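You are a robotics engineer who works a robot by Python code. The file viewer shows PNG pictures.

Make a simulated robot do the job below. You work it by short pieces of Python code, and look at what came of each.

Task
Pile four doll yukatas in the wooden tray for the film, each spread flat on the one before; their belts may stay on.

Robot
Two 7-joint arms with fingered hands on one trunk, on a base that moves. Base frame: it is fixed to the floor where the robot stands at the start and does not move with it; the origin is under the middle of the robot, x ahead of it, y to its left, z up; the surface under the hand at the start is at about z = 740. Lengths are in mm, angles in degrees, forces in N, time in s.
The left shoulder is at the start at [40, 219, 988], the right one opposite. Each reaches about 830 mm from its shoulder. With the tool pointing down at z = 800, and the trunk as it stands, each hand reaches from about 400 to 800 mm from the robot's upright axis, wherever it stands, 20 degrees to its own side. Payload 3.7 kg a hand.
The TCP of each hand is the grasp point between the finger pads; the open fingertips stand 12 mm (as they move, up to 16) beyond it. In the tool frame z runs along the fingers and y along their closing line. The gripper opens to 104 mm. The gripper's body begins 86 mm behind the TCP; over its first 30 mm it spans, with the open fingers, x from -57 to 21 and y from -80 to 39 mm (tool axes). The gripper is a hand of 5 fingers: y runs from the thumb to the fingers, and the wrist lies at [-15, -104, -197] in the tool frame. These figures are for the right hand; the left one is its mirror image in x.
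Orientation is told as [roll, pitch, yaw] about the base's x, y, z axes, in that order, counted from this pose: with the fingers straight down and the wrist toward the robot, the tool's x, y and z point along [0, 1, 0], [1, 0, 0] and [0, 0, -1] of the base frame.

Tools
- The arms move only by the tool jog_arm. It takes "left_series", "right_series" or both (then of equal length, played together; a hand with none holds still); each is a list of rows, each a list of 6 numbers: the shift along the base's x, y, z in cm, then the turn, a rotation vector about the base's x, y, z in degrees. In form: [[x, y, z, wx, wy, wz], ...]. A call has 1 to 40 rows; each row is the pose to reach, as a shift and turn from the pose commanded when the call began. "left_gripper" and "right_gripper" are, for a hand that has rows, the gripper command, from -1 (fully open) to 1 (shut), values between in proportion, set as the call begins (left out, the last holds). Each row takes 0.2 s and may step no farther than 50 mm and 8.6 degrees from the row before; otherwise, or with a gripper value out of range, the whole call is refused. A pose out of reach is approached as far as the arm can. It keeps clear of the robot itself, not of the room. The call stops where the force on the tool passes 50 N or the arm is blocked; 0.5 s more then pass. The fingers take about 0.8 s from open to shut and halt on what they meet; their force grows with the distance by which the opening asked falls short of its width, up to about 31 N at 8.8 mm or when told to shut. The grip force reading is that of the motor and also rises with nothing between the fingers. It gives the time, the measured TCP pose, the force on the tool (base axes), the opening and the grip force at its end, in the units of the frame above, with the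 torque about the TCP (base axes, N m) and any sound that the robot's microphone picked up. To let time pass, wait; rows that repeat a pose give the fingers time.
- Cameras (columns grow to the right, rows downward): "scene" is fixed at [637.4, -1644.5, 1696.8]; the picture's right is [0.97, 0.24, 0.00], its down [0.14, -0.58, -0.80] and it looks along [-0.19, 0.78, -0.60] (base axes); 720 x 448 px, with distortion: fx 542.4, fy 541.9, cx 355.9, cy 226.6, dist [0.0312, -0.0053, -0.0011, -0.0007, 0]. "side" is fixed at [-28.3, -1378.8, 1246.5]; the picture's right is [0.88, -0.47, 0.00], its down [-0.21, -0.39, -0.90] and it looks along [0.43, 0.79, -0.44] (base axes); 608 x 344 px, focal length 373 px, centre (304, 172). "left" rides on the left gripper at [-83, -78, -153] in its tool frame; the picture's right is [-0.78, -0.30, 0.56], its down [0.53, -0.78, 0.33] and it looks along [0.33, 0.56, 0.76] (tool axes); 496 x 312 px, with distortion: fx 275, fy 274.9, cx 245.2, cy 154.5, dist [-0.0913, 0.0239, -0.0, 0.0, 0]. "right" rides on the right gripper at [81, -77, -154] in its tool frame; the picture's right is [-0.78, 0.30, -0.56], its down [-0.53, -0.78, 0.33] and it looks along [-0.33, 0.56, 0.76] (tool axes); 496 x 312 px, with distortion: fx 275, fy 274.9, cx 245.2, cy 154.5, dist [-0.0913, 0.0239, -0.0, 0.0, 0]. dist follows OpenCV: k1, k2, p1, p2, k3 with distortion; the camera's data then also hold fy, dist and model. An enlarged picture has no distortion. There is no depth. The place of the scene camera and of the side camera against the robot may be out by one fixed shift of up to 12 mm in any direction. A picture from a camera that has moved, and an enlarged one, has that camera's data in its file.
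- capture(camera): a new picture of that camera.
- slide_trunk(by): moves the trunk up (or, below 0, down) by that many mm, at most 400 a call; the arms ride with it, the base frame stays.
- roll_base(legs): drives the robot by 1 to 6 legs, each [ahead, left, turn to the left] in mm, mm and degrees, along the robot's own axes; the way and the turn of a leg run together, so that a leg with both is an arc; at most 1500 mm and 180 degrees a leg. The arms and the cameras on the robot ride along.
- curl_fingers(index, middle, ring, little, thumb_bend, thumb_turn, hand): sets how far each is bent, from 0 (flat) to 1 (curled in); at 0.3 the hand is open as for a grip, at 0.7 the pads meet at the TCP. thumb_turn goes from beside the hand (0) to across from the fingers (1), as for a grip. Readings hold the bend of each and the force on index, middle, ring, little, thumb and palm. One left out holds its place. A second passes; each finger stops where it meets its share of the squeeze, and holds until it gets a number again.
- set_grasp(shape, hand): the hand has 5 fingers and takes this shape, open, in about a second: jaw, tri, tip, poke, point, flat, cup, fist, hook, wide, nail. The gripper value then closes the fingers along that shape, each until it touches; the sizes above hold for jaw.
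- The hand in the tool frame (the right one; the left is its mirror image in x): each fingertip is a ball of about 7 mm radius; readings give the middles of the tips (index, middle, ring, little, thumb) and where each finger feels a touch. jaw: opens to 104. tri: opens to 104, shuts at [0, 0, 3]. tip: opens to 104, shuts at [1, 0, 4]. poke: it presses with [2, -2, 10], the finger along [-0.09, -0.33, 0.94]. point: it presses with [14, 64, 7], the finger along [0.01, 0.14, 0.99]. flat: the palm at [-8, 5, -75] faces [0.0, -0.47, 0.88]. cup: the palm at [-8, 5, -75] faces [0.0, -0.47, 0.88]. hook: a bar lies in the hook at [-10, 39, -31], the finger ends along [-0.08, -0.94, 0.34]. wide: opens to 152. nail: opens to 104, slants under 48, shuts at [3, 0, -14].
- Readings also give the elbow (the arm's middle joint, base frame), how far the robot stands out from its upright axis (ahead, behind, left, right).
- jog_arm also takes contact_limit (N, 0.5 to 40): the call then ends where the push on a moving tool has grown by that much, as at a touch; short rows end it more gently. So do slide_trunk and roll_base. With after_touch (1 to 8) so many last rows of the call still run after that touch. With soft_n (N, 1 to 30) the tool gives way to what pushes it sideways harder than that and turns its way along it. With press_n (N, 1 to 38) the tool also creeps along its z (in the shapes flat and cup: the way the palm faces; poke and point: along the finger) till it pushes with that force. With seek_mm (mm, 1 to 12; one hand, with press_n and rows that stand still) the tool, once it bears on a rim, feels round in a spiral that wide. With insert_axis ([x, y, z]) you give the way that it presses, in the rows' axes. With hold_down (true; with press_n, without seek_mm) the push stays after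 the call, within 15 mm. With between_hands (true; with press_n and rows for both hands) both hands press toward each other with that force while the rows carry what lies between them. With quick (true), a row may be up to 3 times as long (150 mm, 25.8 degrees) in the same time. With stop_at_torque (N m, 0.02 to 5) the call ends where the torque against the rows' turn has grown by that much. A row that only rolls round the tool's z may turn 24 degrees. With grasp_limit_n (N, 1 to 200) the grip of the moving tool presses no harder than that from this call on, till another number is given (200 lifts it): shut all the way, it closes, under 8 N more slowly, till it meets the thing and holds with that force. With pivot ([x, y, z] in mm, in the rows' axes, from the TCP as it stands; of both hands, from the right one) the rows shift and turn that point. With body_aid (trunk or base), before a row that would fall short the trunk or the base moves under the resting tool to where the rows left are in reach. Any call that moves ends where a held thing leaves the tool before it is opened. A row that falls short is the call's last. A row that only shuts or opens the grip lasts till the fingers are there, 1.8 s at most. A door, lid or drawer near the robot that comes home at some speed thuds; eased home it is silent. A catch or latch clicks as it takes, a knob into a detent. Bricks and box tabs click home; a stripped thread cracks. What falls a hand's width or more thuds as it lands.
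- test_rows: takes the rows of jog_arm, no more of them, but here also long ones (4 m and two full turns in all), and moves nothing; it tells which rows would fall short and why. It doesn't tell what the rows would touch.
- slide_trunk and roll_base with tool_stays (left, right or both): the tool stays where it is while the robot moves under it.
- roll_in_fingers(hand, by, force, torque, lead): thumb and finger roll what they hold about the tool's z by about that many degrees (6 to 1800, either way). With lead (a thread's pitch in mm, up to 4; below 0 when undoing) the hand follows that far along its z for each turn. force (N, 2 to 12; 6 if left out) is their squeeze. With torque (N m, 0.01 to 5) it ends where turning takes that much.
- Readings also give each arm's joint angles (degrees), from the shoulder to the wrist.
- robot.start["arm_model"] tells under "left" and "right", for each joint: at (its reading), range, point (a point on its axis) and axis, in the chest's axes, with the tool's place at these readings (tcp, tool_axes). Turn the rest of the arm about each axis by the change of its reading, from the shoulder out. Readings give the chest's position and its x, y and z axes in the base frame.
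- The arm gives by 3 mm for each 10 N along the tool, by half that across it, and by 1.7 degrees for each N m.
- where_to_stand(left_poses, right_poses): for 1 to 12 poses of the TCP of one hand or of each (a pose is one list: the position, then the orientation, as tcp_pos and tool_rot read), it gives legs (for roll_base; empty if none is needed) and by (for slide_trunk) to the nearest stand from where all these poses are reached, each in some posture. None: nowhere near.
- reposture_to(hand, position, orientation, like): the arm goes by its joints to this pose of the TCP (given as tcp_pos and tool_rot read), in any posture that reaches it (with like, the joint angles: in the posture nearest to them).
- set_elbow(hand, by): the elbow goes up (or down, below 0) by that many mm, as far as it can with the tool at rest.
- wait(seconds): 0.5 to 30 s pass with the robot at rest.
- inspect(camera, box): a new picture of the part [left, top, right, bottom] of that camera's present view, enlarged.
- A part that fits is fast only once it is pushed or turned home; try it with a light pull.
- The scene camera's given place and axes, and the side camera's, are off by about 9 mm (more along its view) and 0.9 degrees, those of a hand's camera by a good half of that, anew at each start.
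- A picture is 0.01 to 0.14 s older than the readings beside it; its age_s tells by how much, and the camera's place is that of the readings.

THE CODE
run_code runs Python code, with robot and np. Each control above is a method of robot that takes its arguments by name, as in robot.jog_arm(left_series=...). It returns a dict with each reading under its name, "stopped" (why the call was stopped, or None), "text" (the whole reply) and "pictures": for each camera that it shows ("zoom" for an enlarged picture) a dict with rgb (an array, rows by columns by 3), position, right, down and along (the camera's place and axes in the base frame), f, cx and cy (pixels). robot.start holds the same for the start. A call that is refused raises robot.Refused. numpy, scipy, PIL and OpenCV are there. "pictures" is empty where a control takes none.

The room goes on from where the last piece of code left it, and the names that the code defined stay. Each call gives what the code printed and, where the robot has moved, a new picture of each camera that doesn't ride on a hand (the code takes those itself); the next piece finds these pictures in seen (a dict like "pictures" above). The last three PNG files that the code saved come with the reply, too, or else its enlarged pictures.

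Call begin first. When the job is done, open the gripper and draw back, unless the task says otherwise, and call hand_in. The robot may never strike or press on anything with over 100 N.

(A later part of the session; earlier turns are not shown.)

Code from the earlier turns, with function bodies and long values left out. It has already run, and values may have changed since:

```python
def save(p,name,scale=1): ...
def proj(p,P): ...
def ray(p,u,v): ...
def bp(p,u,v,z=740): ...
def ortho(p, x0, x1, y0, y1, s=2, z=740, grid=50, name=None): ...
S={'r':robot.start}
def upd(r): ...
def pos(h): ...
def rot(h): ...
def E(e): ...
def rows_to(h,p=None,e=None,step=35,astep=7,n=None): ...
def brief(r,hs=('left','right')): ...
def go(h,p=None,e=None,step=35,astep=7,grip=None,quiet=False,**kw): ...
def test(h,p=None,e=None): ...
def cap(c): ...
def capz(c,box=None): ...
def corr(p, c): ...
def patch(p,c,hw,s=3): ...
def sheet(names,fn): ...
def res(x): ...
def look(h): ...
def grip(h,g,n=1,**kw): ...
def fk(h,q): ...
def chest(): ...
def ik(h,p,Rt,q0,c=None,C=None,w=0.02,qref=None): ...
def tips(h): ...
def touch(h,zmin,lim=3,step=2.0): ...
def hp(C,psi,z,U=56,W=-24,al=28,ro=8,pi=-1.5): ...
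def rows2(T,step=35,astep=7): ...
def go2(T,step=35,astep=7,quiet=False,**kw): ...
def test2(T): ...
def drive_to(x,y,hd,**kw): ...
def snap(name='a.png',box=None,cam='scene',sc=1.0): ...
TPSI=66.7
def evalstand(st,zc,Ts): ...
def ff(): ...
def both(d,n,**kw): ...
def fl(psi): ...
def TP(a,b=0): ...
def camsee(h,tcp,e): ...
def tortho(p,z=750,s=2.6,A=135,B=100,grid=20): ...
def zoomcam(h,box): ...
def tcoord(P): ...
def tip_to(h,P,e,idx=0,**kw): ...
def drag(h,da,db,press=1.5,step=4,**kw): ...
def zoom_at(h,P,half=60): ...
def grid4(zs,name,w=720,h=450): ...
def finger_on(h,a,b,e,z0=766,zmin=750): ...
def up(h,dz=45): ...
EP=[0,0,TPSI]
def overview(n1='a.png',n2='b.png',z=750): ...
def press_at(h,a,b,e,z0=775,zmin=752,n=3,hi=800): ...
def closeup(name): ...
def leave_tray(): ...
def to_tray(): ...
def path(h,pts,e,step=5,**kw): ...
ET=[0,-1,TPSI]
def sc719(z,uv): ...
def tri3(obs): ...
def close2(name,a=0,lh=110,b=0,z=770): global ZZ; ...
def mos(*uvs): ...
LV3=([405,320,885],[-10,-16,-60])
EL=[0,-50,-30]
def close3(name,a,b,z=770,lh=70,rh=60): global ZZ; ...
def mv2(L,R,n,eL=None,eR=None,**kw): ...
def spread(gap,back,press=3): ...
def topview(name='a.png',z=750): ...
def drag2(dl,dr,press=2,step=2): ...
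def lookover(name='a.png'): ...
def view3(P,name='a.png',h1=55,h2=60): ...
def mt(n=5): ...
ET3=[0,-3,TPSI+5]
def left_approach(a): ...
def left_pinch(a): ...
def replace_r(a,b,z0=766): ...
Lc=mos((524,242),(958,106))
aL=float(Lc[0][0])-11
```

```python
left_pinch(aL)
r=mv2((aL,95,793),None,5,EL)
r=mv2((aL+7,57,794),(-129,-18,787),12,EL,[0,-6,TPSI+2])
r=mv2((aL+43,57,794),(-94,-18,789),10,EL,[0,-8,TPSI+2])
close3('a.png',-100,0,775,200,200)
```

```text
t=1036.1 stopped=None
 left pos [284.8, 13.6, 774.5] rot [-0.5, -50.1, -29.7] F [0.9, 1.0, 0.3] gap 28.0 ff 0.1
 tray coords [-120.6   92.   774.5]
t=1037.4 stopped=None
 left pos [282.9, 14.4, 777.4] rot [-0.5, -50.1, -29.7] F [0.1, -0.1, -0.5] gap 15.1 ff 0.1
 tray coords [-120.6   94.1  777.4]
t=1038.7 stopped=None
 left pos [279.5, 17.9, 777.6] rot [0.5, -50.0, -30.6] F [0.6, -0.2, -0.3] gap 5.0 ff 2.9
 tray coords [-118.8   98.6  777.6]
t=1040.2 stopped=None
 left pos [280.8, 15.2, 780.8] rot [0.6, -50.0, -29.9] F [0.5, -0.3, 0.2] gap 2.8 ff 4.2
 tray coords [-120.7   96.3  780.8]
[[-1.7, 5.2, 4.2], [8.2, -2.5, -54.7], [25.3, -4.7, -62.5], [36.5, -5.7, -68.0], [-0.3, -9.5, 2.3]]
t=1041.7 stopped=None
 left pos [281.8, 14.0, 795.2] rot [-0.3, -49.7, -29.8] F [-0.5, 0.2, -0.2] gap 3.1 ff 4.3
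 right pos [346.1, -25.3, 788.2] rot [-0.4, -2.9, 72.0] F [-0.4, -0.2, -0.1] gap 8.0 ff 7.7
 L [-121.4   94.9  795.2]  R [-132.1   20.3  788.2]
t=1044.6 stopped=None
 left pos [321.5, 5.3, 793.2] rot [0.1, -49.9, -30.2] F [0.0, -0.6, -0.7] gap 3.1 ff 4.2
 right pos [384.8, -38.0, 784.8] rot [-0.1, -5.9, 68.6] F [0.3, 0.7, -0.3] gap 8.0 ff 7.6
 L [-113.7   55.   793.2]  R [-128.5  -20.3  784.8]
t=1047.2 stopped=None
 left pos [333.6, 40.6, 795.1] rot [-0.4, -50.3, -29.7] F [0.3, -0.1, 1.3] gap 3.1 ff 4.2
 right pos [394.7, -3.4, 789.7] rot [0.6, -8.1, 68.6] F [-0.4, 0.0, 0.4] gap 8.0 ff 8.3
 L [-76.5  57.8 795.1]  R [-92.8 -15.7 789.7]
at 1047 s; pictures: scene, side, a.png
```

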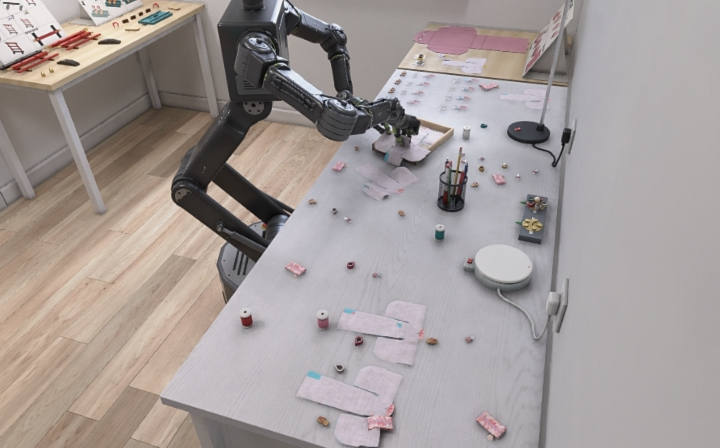

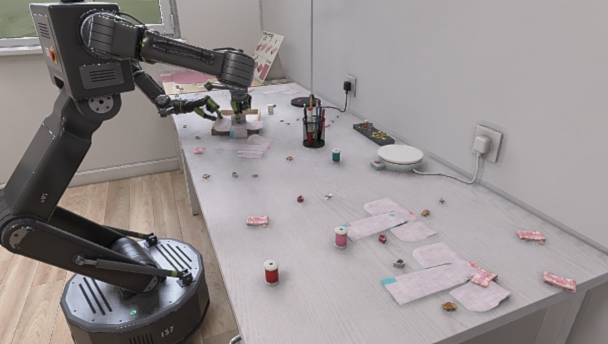

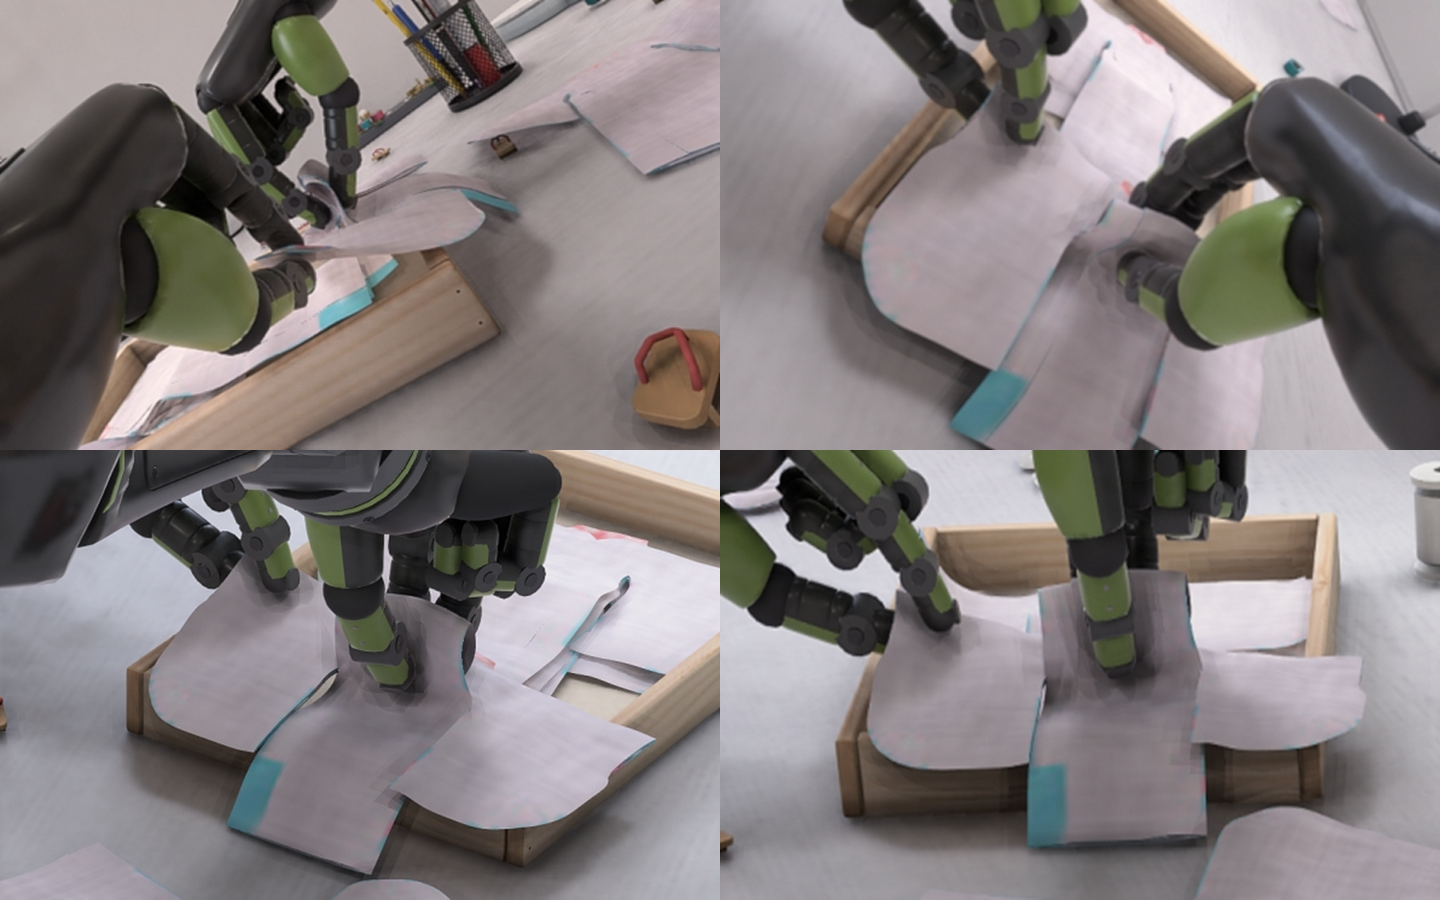

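```python
E4=[0,-10,TPSI+2]
r=mv2((-6,58,798),(-23,-17,793),14,EL,E4)
r=mv2((39,58,800),(22,-16,795),10,EL,E4)
close3('a.png',0,0,770,200,200)
```

```text
t=1050.5 stopped=None
 left pos [360.2, 105.7, 796.9] rot [0.1, -50.0, -30.0] F [0.1, 0.4, 0.7] gap 3.1 ff 4.1
 right pos [424.8, 59.4, 793.2] rot [-0.3, -9.9, 68.8] F [-0.2, -0.3, -0.1] gap 8.0 ff 7.4
 L [ -6.2  59.2 796.9]  R [-23.2 -18.5 793.2]
t=1053.5 stopped=None
 left pos [380.3, 147.7, 800.5] rot [0.1, -50.0, -30.0] F [-0.5, 0.3, 0.1] gap 3.1 ff 4.4
 right pos [442.1, 102.8, 794.2] rot [-0.1, -10.2, 68.8] F [0.5, -1.4, -0.4] gap 8.0 ff 7.9
 L [ 40.3  57.3 800.5]  R [ 23.5 -17.2 794.2]
at 1054 s; pictures: scene, side, a.png
```

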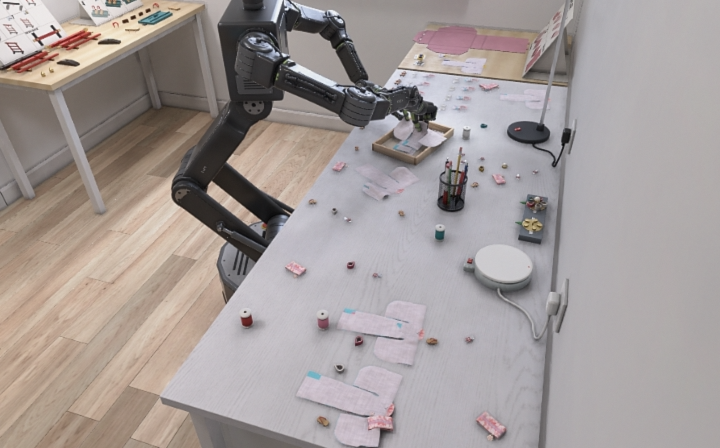

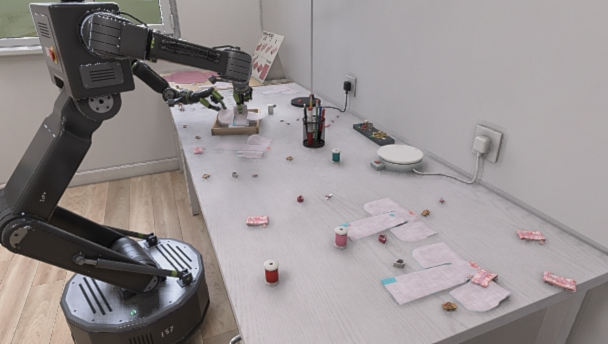

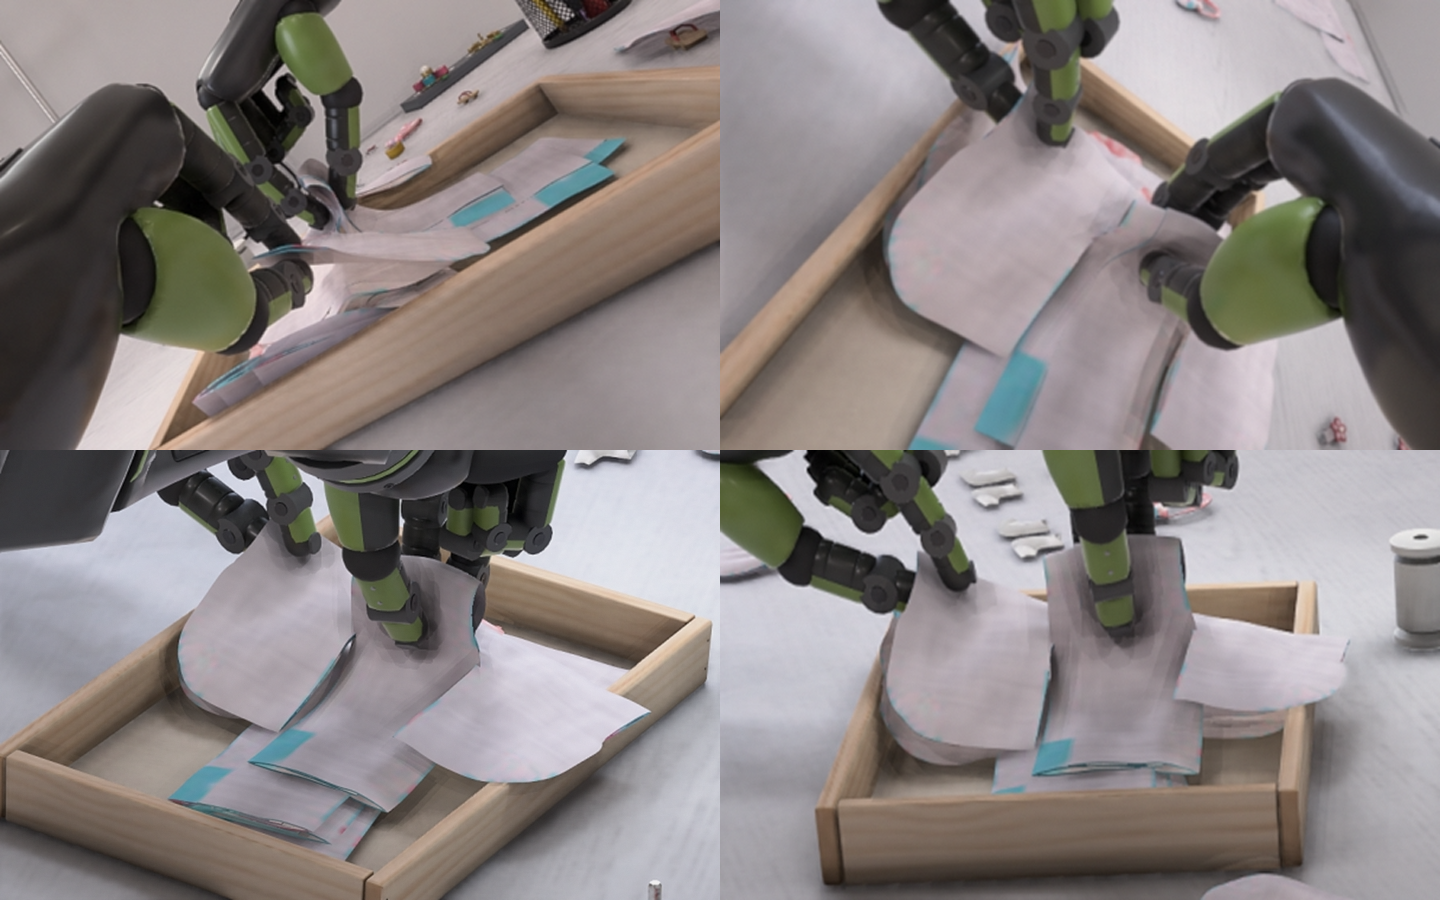

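```python
r=mv2((78,66,801),(61,-8,792),9,EL,E4)
r=mv2((84,78,799),(67,4,784),6,EL,[0,-8,TPSI+2])
close3('b.png',50,0,770,200,200)
r=grip('left',0.75,n=3)
r=path('left',[[*TP(84,116),802]],EL,step=5)
r=path('left',[[*TP(85,140),835]],EL,step=12)
r=path('right',[[*TP(67,4),765]],[0,-3,TPSI+2],step=2.5)
print(tcoord(tips('right'))[[0,1,4]].tolist())
r=go('left',[330,290,870],[-5,-35,-45],step=25,astep=5,quiet=True)
r=upd(robot.set_grasp(shape='poke',hand='left'))
r=go('left',*LV3,step=25,astep=5,quiet=True,grasp_limit_n=200)
close3('a.png',50,0,760,130,200)
```

```text
t=1056.3 stopped=None
 left pos [387.8, 184.5, 800.2] rot [0.0, -50.0, -30.0] F [0.3, 0.5, 0.0] gap 3.1 ff 3.8
 right pos [447.5, 140.5, 792.8] rot [-0.1, -10.2, 68.8] F [0.0, -0.3, 0.1] gap 8.0 ff 7.8
 L [ 77.1  65.  800.2]  R [ 60.3  -7.2 792.8]
t=1057.9 stopped=None
 left pos [377.1, 194.9, 800.2] rot [0.1, -50.0, -30.0] F [-0.2, -0.1, 0.0] gap 3.1 ff 4.2
 right pos [439.1, 150.0, 784.2] rot [0.1, -8.1, 68.7] F [-1.0, 0.4, -0.7] gap 8.0 ff 7.7
 L [ 82.4  78.9 800.2]  R [ 65.7   4.2 784.2]
t=1061.4 stopped=None
 left pos [343.6, 212.2, 801.0] rot [0.1, -50.0, -30.0] F [0.3, -1.0, -0.2] gap 12.6 ff 0.1
 tray coords [ 85.  116.5 801. ]
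t=1062.5 stopped=None
 left pos [321.1, 220.6, 834.8] rot [-0.1, -50.0, -30.4] F [-0.2, 0.0, -0.1] gap 12.6 ff 0.2
 tray coords [ 83.9 140.5 834.8]
t=1064.5 stopped=None
 right pos [438.6, 151.9, 764.7] rot [0.3, -2.7, 68.8] F [-0.2, -0.1, 1.3] gap 8.0 ff 8.4
 tray coords [ 67.2   5.4 764.7]
[[73.7, 13.6, 762.5], [74.5, -2.9, 762.6], [59.2, 5.8, 763.7]]
at 1070 s; pictures: scene, side, b.png, a.png
```

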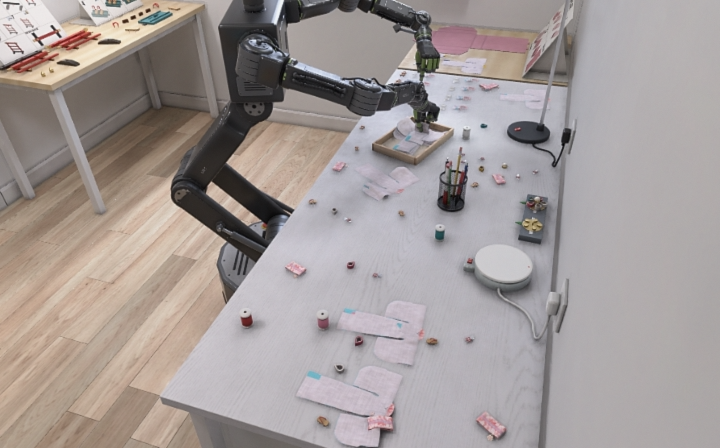

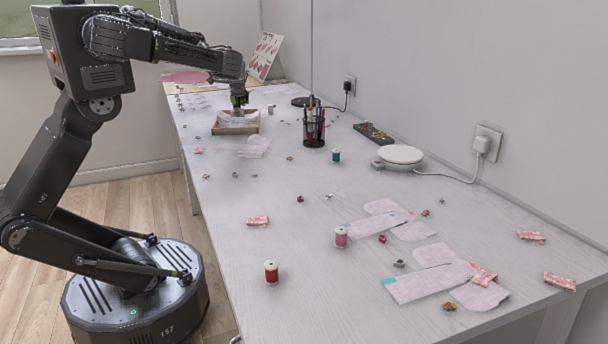

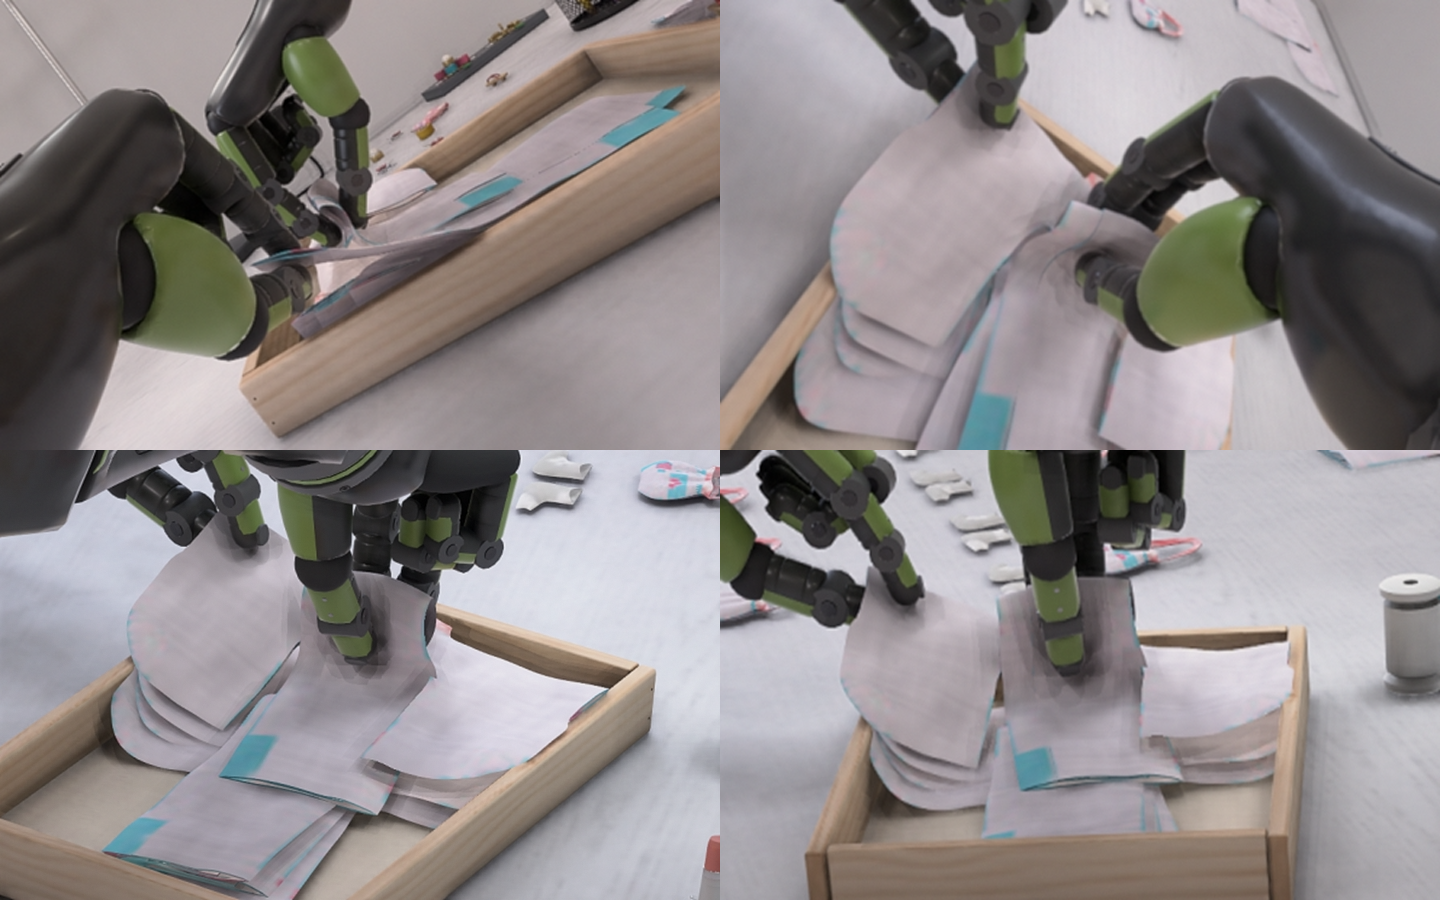

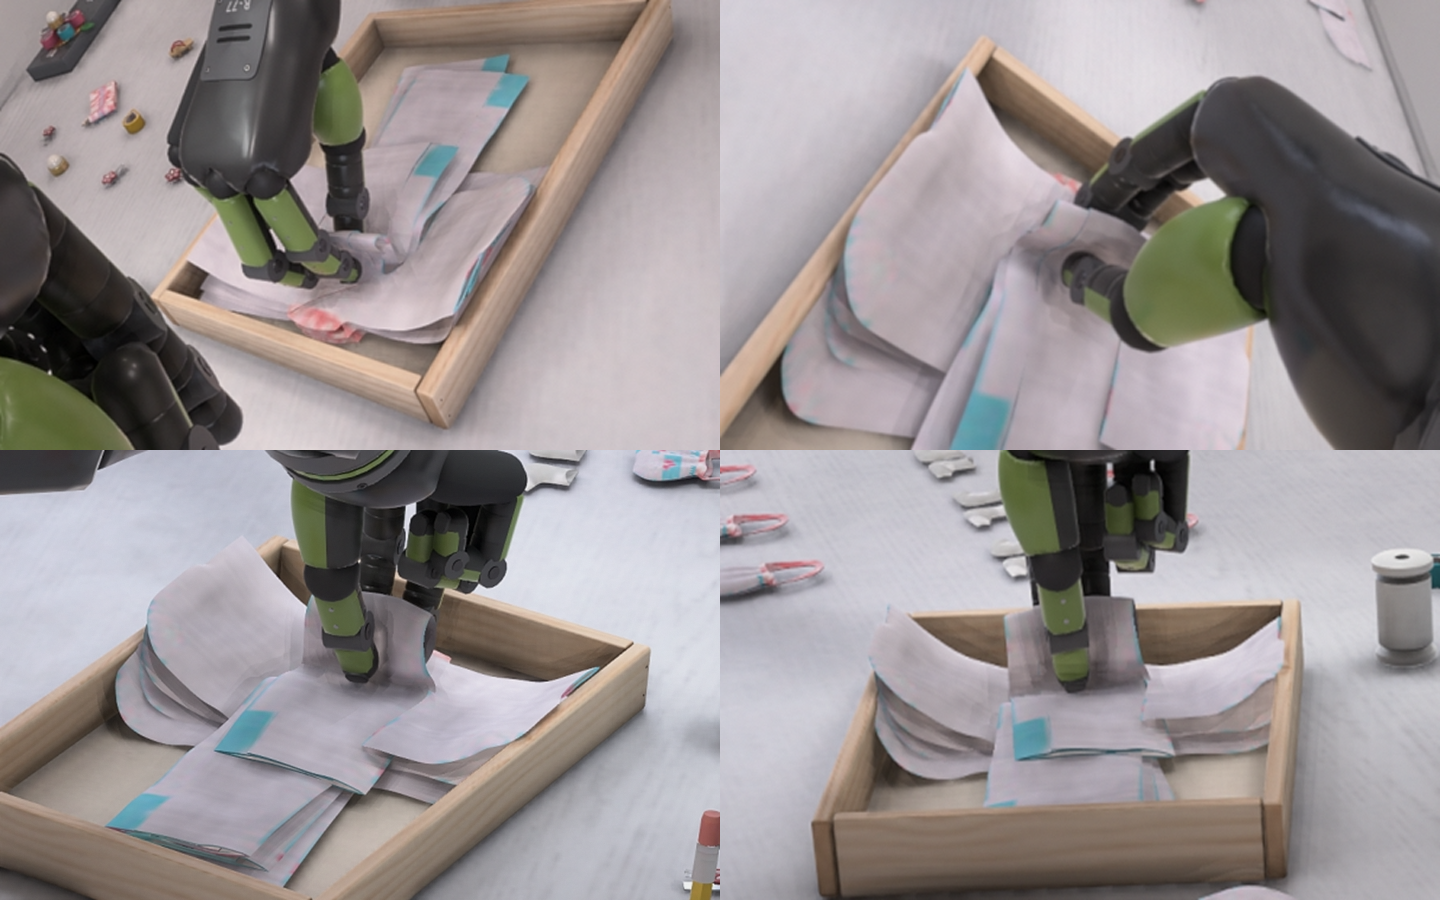

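```python
r=grip('right',0.6,n=3,grasp_limit_n=200); brief(r,('right',))
r=path('right',[pos('right')+[0,0,52]],[0,-2,TPSI+2],step=5)
r=go('right',[*TP(-60,-20),860],EP,step=25,quiet=True)
r=upd(robot.set_grasp(shape='poke',hand='right'))
p=lookover()
```

```text
t=1071.9 stopped=None
 right pos [439.0, 151.8, 764.9] rot [0.2, -2.7, 68.8] F [-0.4, -0.5, 0.8] gap 19.7 ff 0.0
t=1075.1 stopped=None
 right pos [439.1, 153.4, 817.8] rot [-0.1, -1.9, 68.3] F [-0.2, 0.2, -0.6] gap 20.4 ff 0.0
 tray coords [ 68.8   5.6 817.8]
at 1085 s; pictures: scene, side, a.png
```

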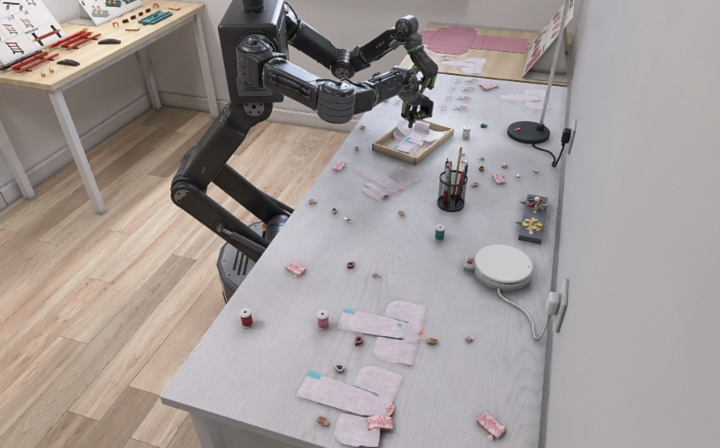

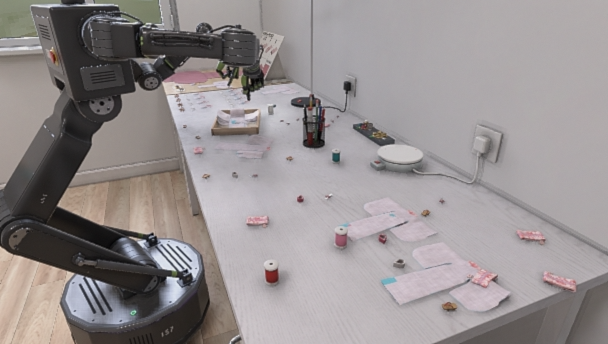

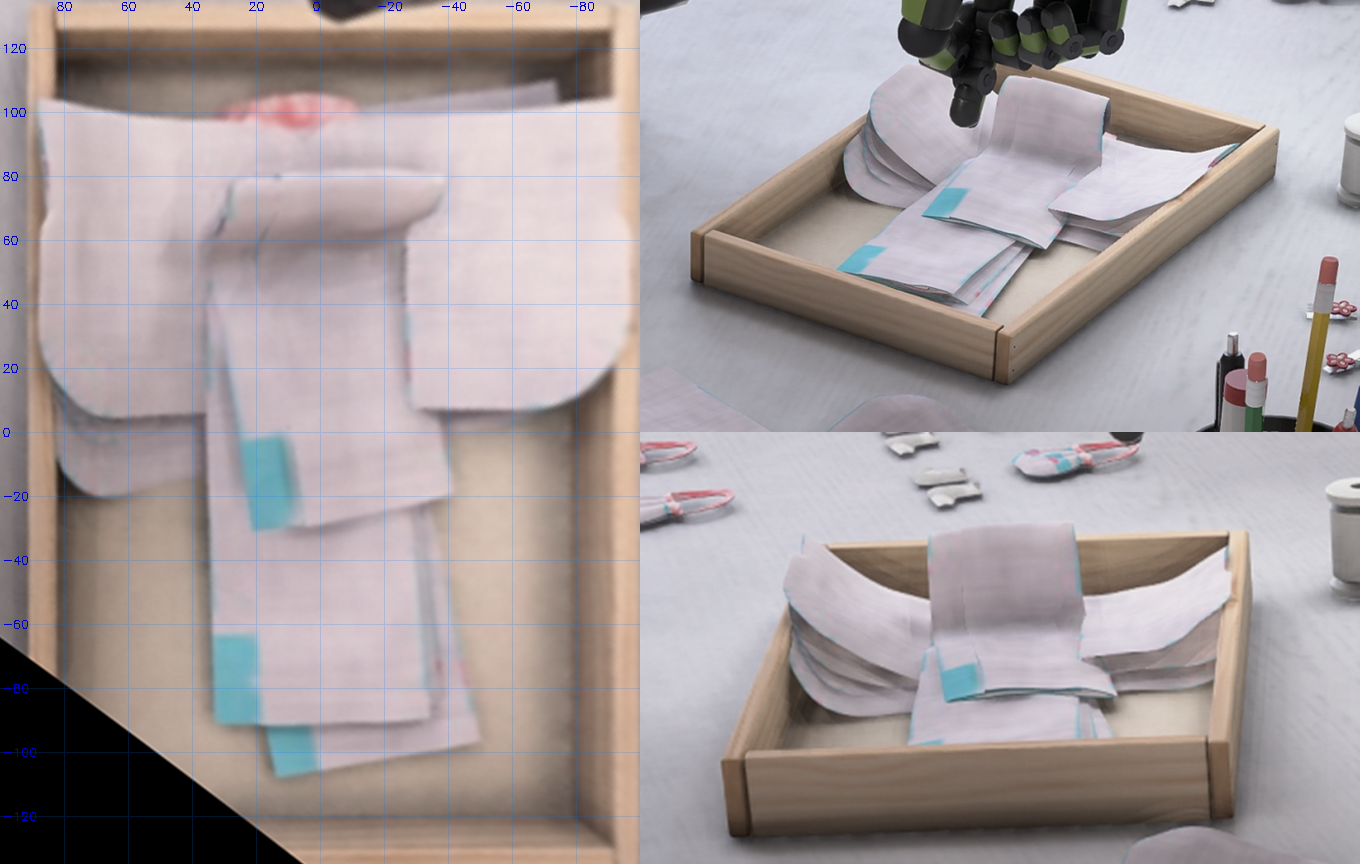

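```python
EPL2=[0,12,-23]
finger_on('left',88,5,EPL2,z0=770,zmin=753)
r=upd(robot.jog_arm(left_series=[[0]*6]*4,press_n=2.5,hold_down=True)); brief(r,('left',)); print(tcoord(tips('left'))[[0,4]].tolist())
finger_on('right',4,-6,EP,z0=772,zmin=753)
r=drag('right',-28,5,press=1.5,step=2)
print(tcoord(tips('left'))[0],r['left_contact_force'])
close3('a.png',10,0,760,220,200)
```

```text
t=1091.8 stopped=stopped in row 15 (left hand): the force on the tool changed by as much as was asked; the commanded pose now lies on the row's line, as far along as the tool got
 left pos [450.1, 174.4, 760.5] rot [-0.1, 12.0, -23.0] F [-0.5, -0.2, 1.3] gap 0.0 ff 0.1
[0.1, 0.0, 0.1, 0.0, 0.0, 0.0] [[447.9, 172.4, 757.2], [452.8, 166.8, 801.3]]
on [ 89.7   5.  757.2]
t=1093.1 stopped=None
 left pos [449.6, 174.4, 759.5] rot [-0.2, 12.2, -22.9] F [-0.7, -0.2, -0.4] gap 0.0 ff 0.1
[[89.1, 9.7, 760.8], [86.4, -1.4, 800.2]]
t=1100.0 stopped=stopped in row 13 (right hand): the force on the tool changed by as much as was asked; the commanded pose now lies on the row's line, as far along as the tool got
 right pos [434.2, 98.0, 757.0] rot [0.2, -0.1, 66.7] F [-1.1, -1.4, 2.0] gap 0.2 ff 0.2
[0.0, 0.0, 0.1, 0.1, 0.0, 0.1] [[427.2, 91.2, 757.8], [421.9, 110.5, 796.9]]
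on [  7.   -8.1 757.8]
t=1103.8 stopped=None
 right pos [417.9, 73.5, 760.5] rot [0.2, -0.1, 66.7] F [0.5, 1.2, 1.2] gap 0.2 ff 0.0
[[-16.0, -4.4, 758.3], [-3.8, 8.6, 798.6]]
[ 89.8   8.2 757.5] [0.3, -0.1, 0.4]
at 1105 s; pictures: scene, side, a.png
```

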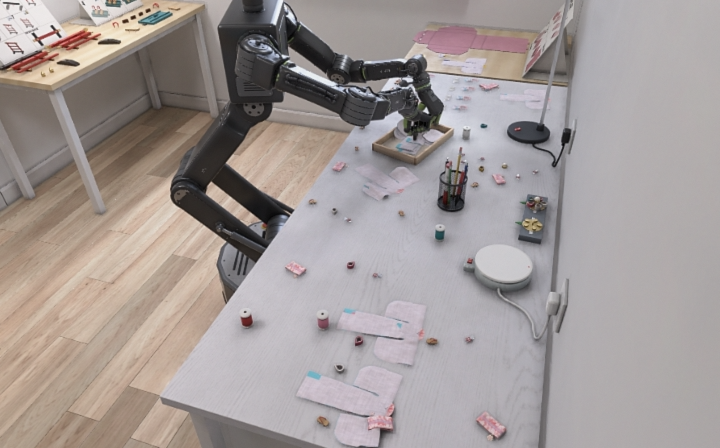

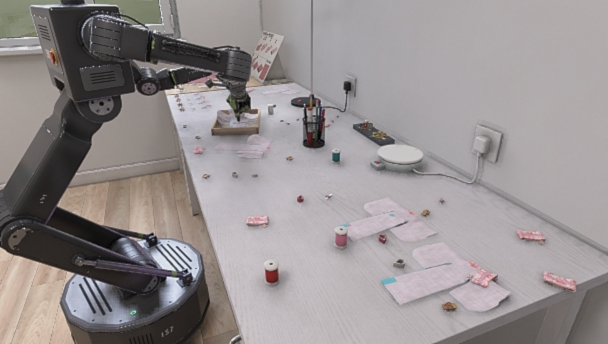

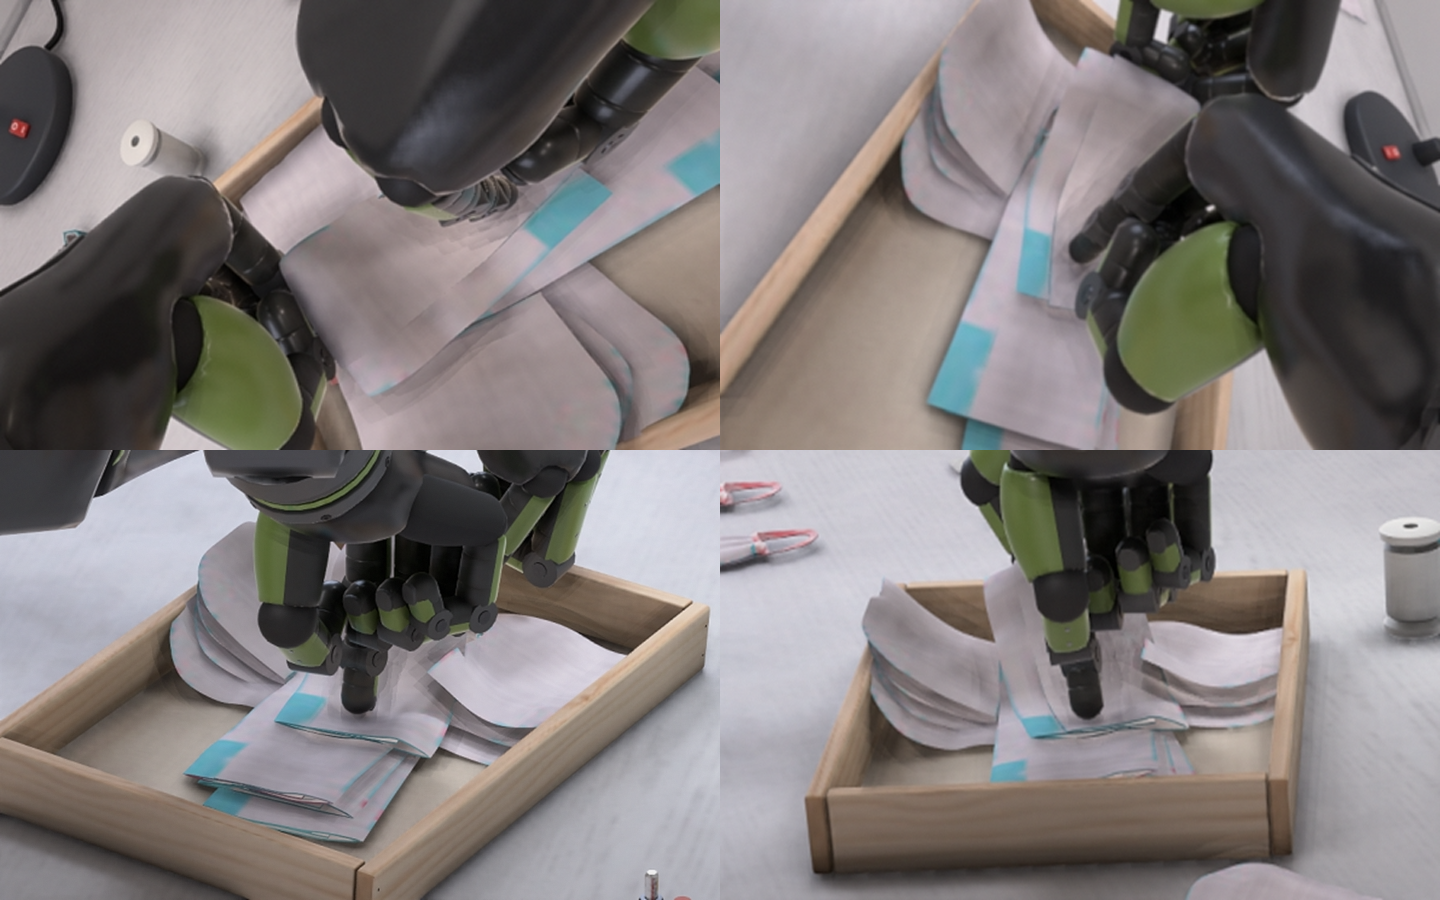

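```python
print(S['r']['right_fingertips'],S['r']['right_bend'],S['r']['left_fingertips'],S['r']['left_bend'])
p=lookover()
print(S['r']['right_fingertips'],S['r']['right_bend'],S['r']['left_fingertips'],S['r']['left_bend'])
```

```text
[[2.2, -3.0, 2.2], [-9.3, -4.1, -47.4], [-25.1, -7.2, -54.8], [-36.4, -8.5, -61.7], [15.3, 9.2, -38.0]] [0.72, 0.93, 0.95, 0.96, 1.0, 0.86] [[-2.3, -2.9, 2.0], [8.6, -3.9, -46.7], [24.9, -7.6, -54.9], [37.3, -7.4, -62.3], [-6.0, -3.1, -41.0]] [0.72, 0.93, 0.95, 0.96, 1.0, 1.0]
[[2.5, 1.9, 2.5], [-9.3, -4.1, -47.4], [-25.1, -7.2, -54.8], [-36.4, -8.5, -61.7], [6.5, -3.0, -40.7]] [0.71, 0.93, 0.95, 0.96, 1.0, 1.0] [[-1.9, 0.9, 2.9], [8.6, -3.9, -46.7], [24.9, -7.6, -54.9], [37.3, -7.4, -62.3], [-6.0, -3.1, -41.0]] [0.71, 0.93, 0.95, 0.96, 1.0, 1.0]
at 1112 s; pictures: scene, side, a.png
```

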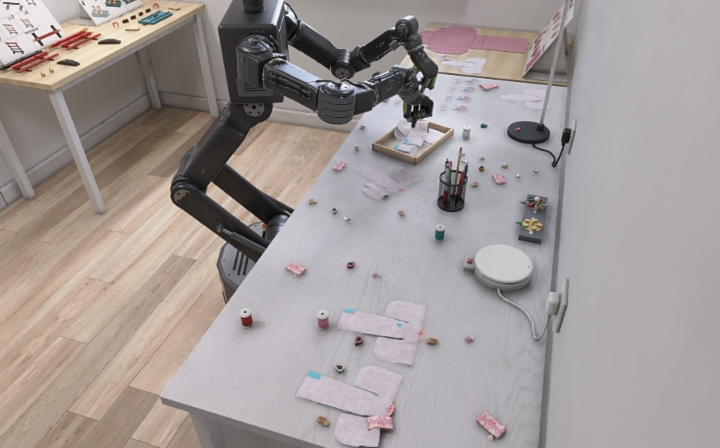

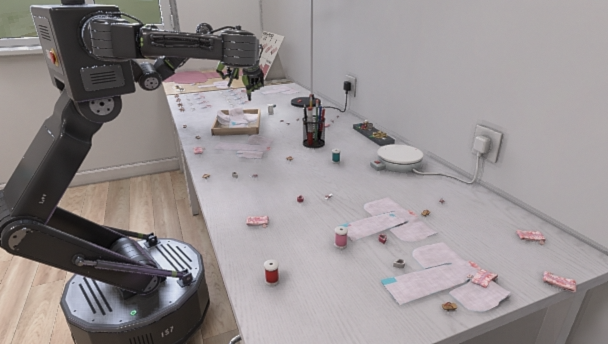

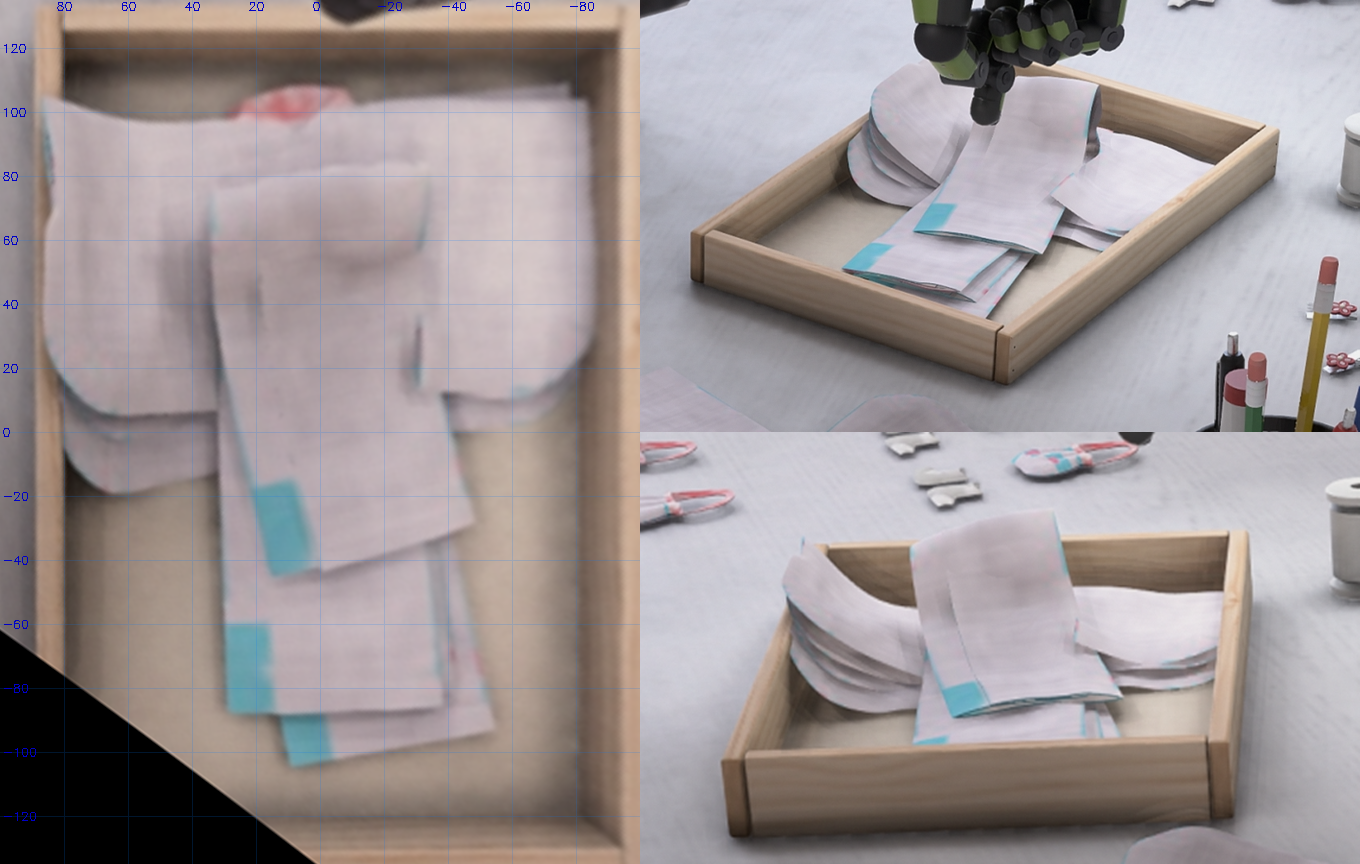

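```python
finger_on('left',90,4,EPL2,z0=770,zmin=753)
r=upd(robot.jog_arm(left_series=[[0]*6]*5,press_n=3.5,hold_down=True)); brief(r,('left',)); print(tcoord(tips('left'))[[0,4]].tolist())
finger_on('right',-12,-16,EP,z0=772,zmin=753)
print(S['r']['right_fingertips'], tcoord(tips('left'))[0],S['r']['left_contact_force'])
r=drag('right',-24,10,press=1.5,step=2)
print(tcoord(tips('left'))[0],r['left_contact_force'])
close3('a.png',10,0,760,220,200)
```

```text
t=1119.3 stopped=stopped in row 15 (left hand): the force on the tool changed by as much as was asked; the commanded pose now lies on the row's line, as far along as the tool got
 left pos [450.6, 172.6, 760.7] rot [0.0, 12.0, -22.9] F [1.2, -0.3, 0.7] gap 0.0 ff 0.2
[0.1, 0.1, 0.0, 0.0, 0.0, 0.0] [[449.6, 170.4, 757.2], [453.3, 164.9, 801.4]]
on [ 88.6   2.7 757.2]
t=1120.9 stopped=None
 left pos [449.4, 175.7, 758.0] rot [0.0, 11.9, -22.9] F [0.7, -0.5, 2.8] gap 0.0 ff 0.0
[[91.2, 6.4, 755.2], [87.4, -0.5, 798.8]]
t=1127.5 stopped=stopped in row 13 (right hand): the force on the tool changed by as much as was asked; the commanded pose now lies on the row's line, as far along as the tool got
 right pos [426.6, 70.3, 762.4] rot [-0.2, -0.2, 66.7] F [0.6, 0.3, 0.4] gap 0.2 ff 0.0
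[0.1, 0.1, 0.0, 0.0, 0.0, 0.0] [[425.0, 71.1, 759.1], [419.3, 70.0, 803.1]]
on [-12.3 -14.  759.1]
[[1.8, 0.1, 3.3], [-9.3, -4.1, -47.4], [-25.1, -7.2, -54.8], [-36.4, -8.5, -61.7], [6.5, -3.0, -40.7]] [ 90.8   5.1 756.4] [-1.9, 0.5, 5.8]
t=1131.0 stopped=None
 right pos [409.7, 53.2, 762.5] rot [-0.2, -0.2, 66.7] F [0.8, 0.3, 1.3] gap 0.2 ff 0.0
[[-34.2, -5.7, 759.7], [-38.0, -0.4, 803.2]]
[ 90.4   5.1 758. ] [0.6, -0.2, 5.1]
at 1131 s; pictures: scene, side, a.png
```

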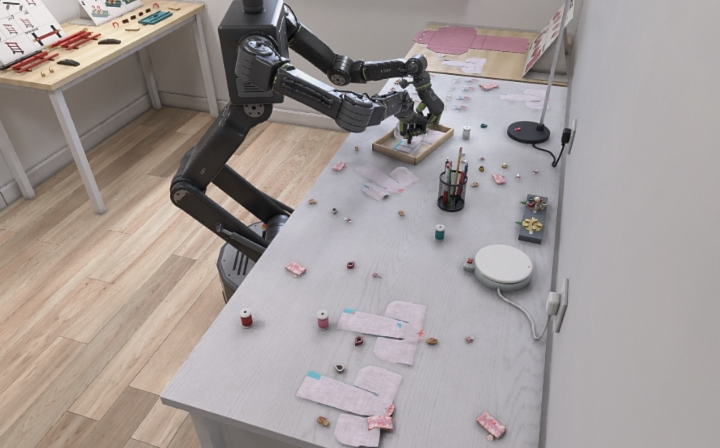

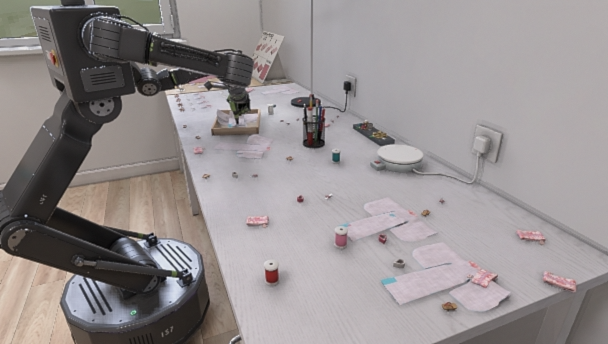

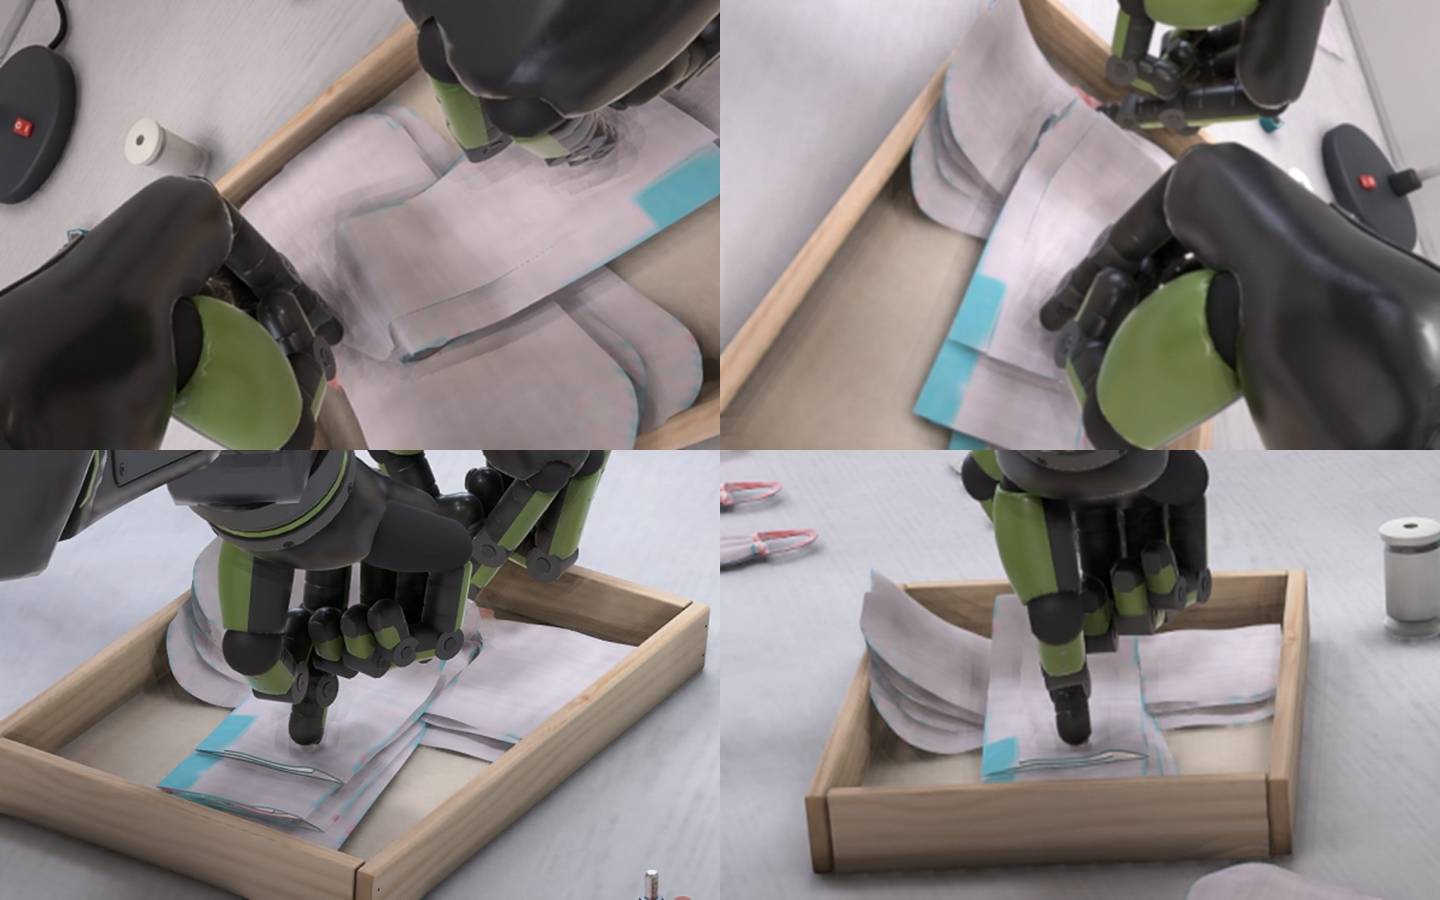

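```python
r=drag('right',-22,-1,press=1.5,step=2)
print(tcoord(tips('left'))[0],r['left_contact_force'])
up('right',10)
replace_r(-40,-2,770)
r=drag('right',-24,-1,press=1.6,step=2)
print(tcoord(tips('left'))[0],r['left_contact_force'])
p=lookover()
```

```text
t=1134.4 stopped=None
 right pos [401.1, 30.9, 762.6] rot [-0.2, -0.2, 66.7] F [0.5, 0.0, -0.1] gap 0.2 ff 0.0
[[-61.6, -5.1, 761.1], [-61.9, -1.3, 803.3]]
[ 90.5   6.  757.6] [-0.9, 0.1, 4.0]
t=1139.2 stopped=stopped in row 12 (right hand): the force on the tool changed by as much as was asked; the commanded pose now lies on the row's line, as far along as the tool got
 right pos [407.1, 48.2, 761.5] rot [0.3, 0.1, 66.7] F [-0.3, 0.5, 0.6] gap 0.2 ff 0.0
[0.1, 0.0, 0.0, 0.1, 0.1, 0.0] [[405.2, 47.8, 758.6], [401.0, 47.6, 802.4]]
on [-41.6  -5.  758.6]
t=1142.9 stopped=None
 right pos [397.9, 26.4, 761.3] rot [0.3, 0.0, 66.7] F [1.1, 0.7, 0.7] gap 0.2 ff 0.0
[[-65.3, -3.6, 759.1], [-67.1, -1.4, 802.2]]
[ 90.5   9.  754.2] [-0.1, -0.3, 2.8]
at 1149 s; pictures: scene, side, a.png
```

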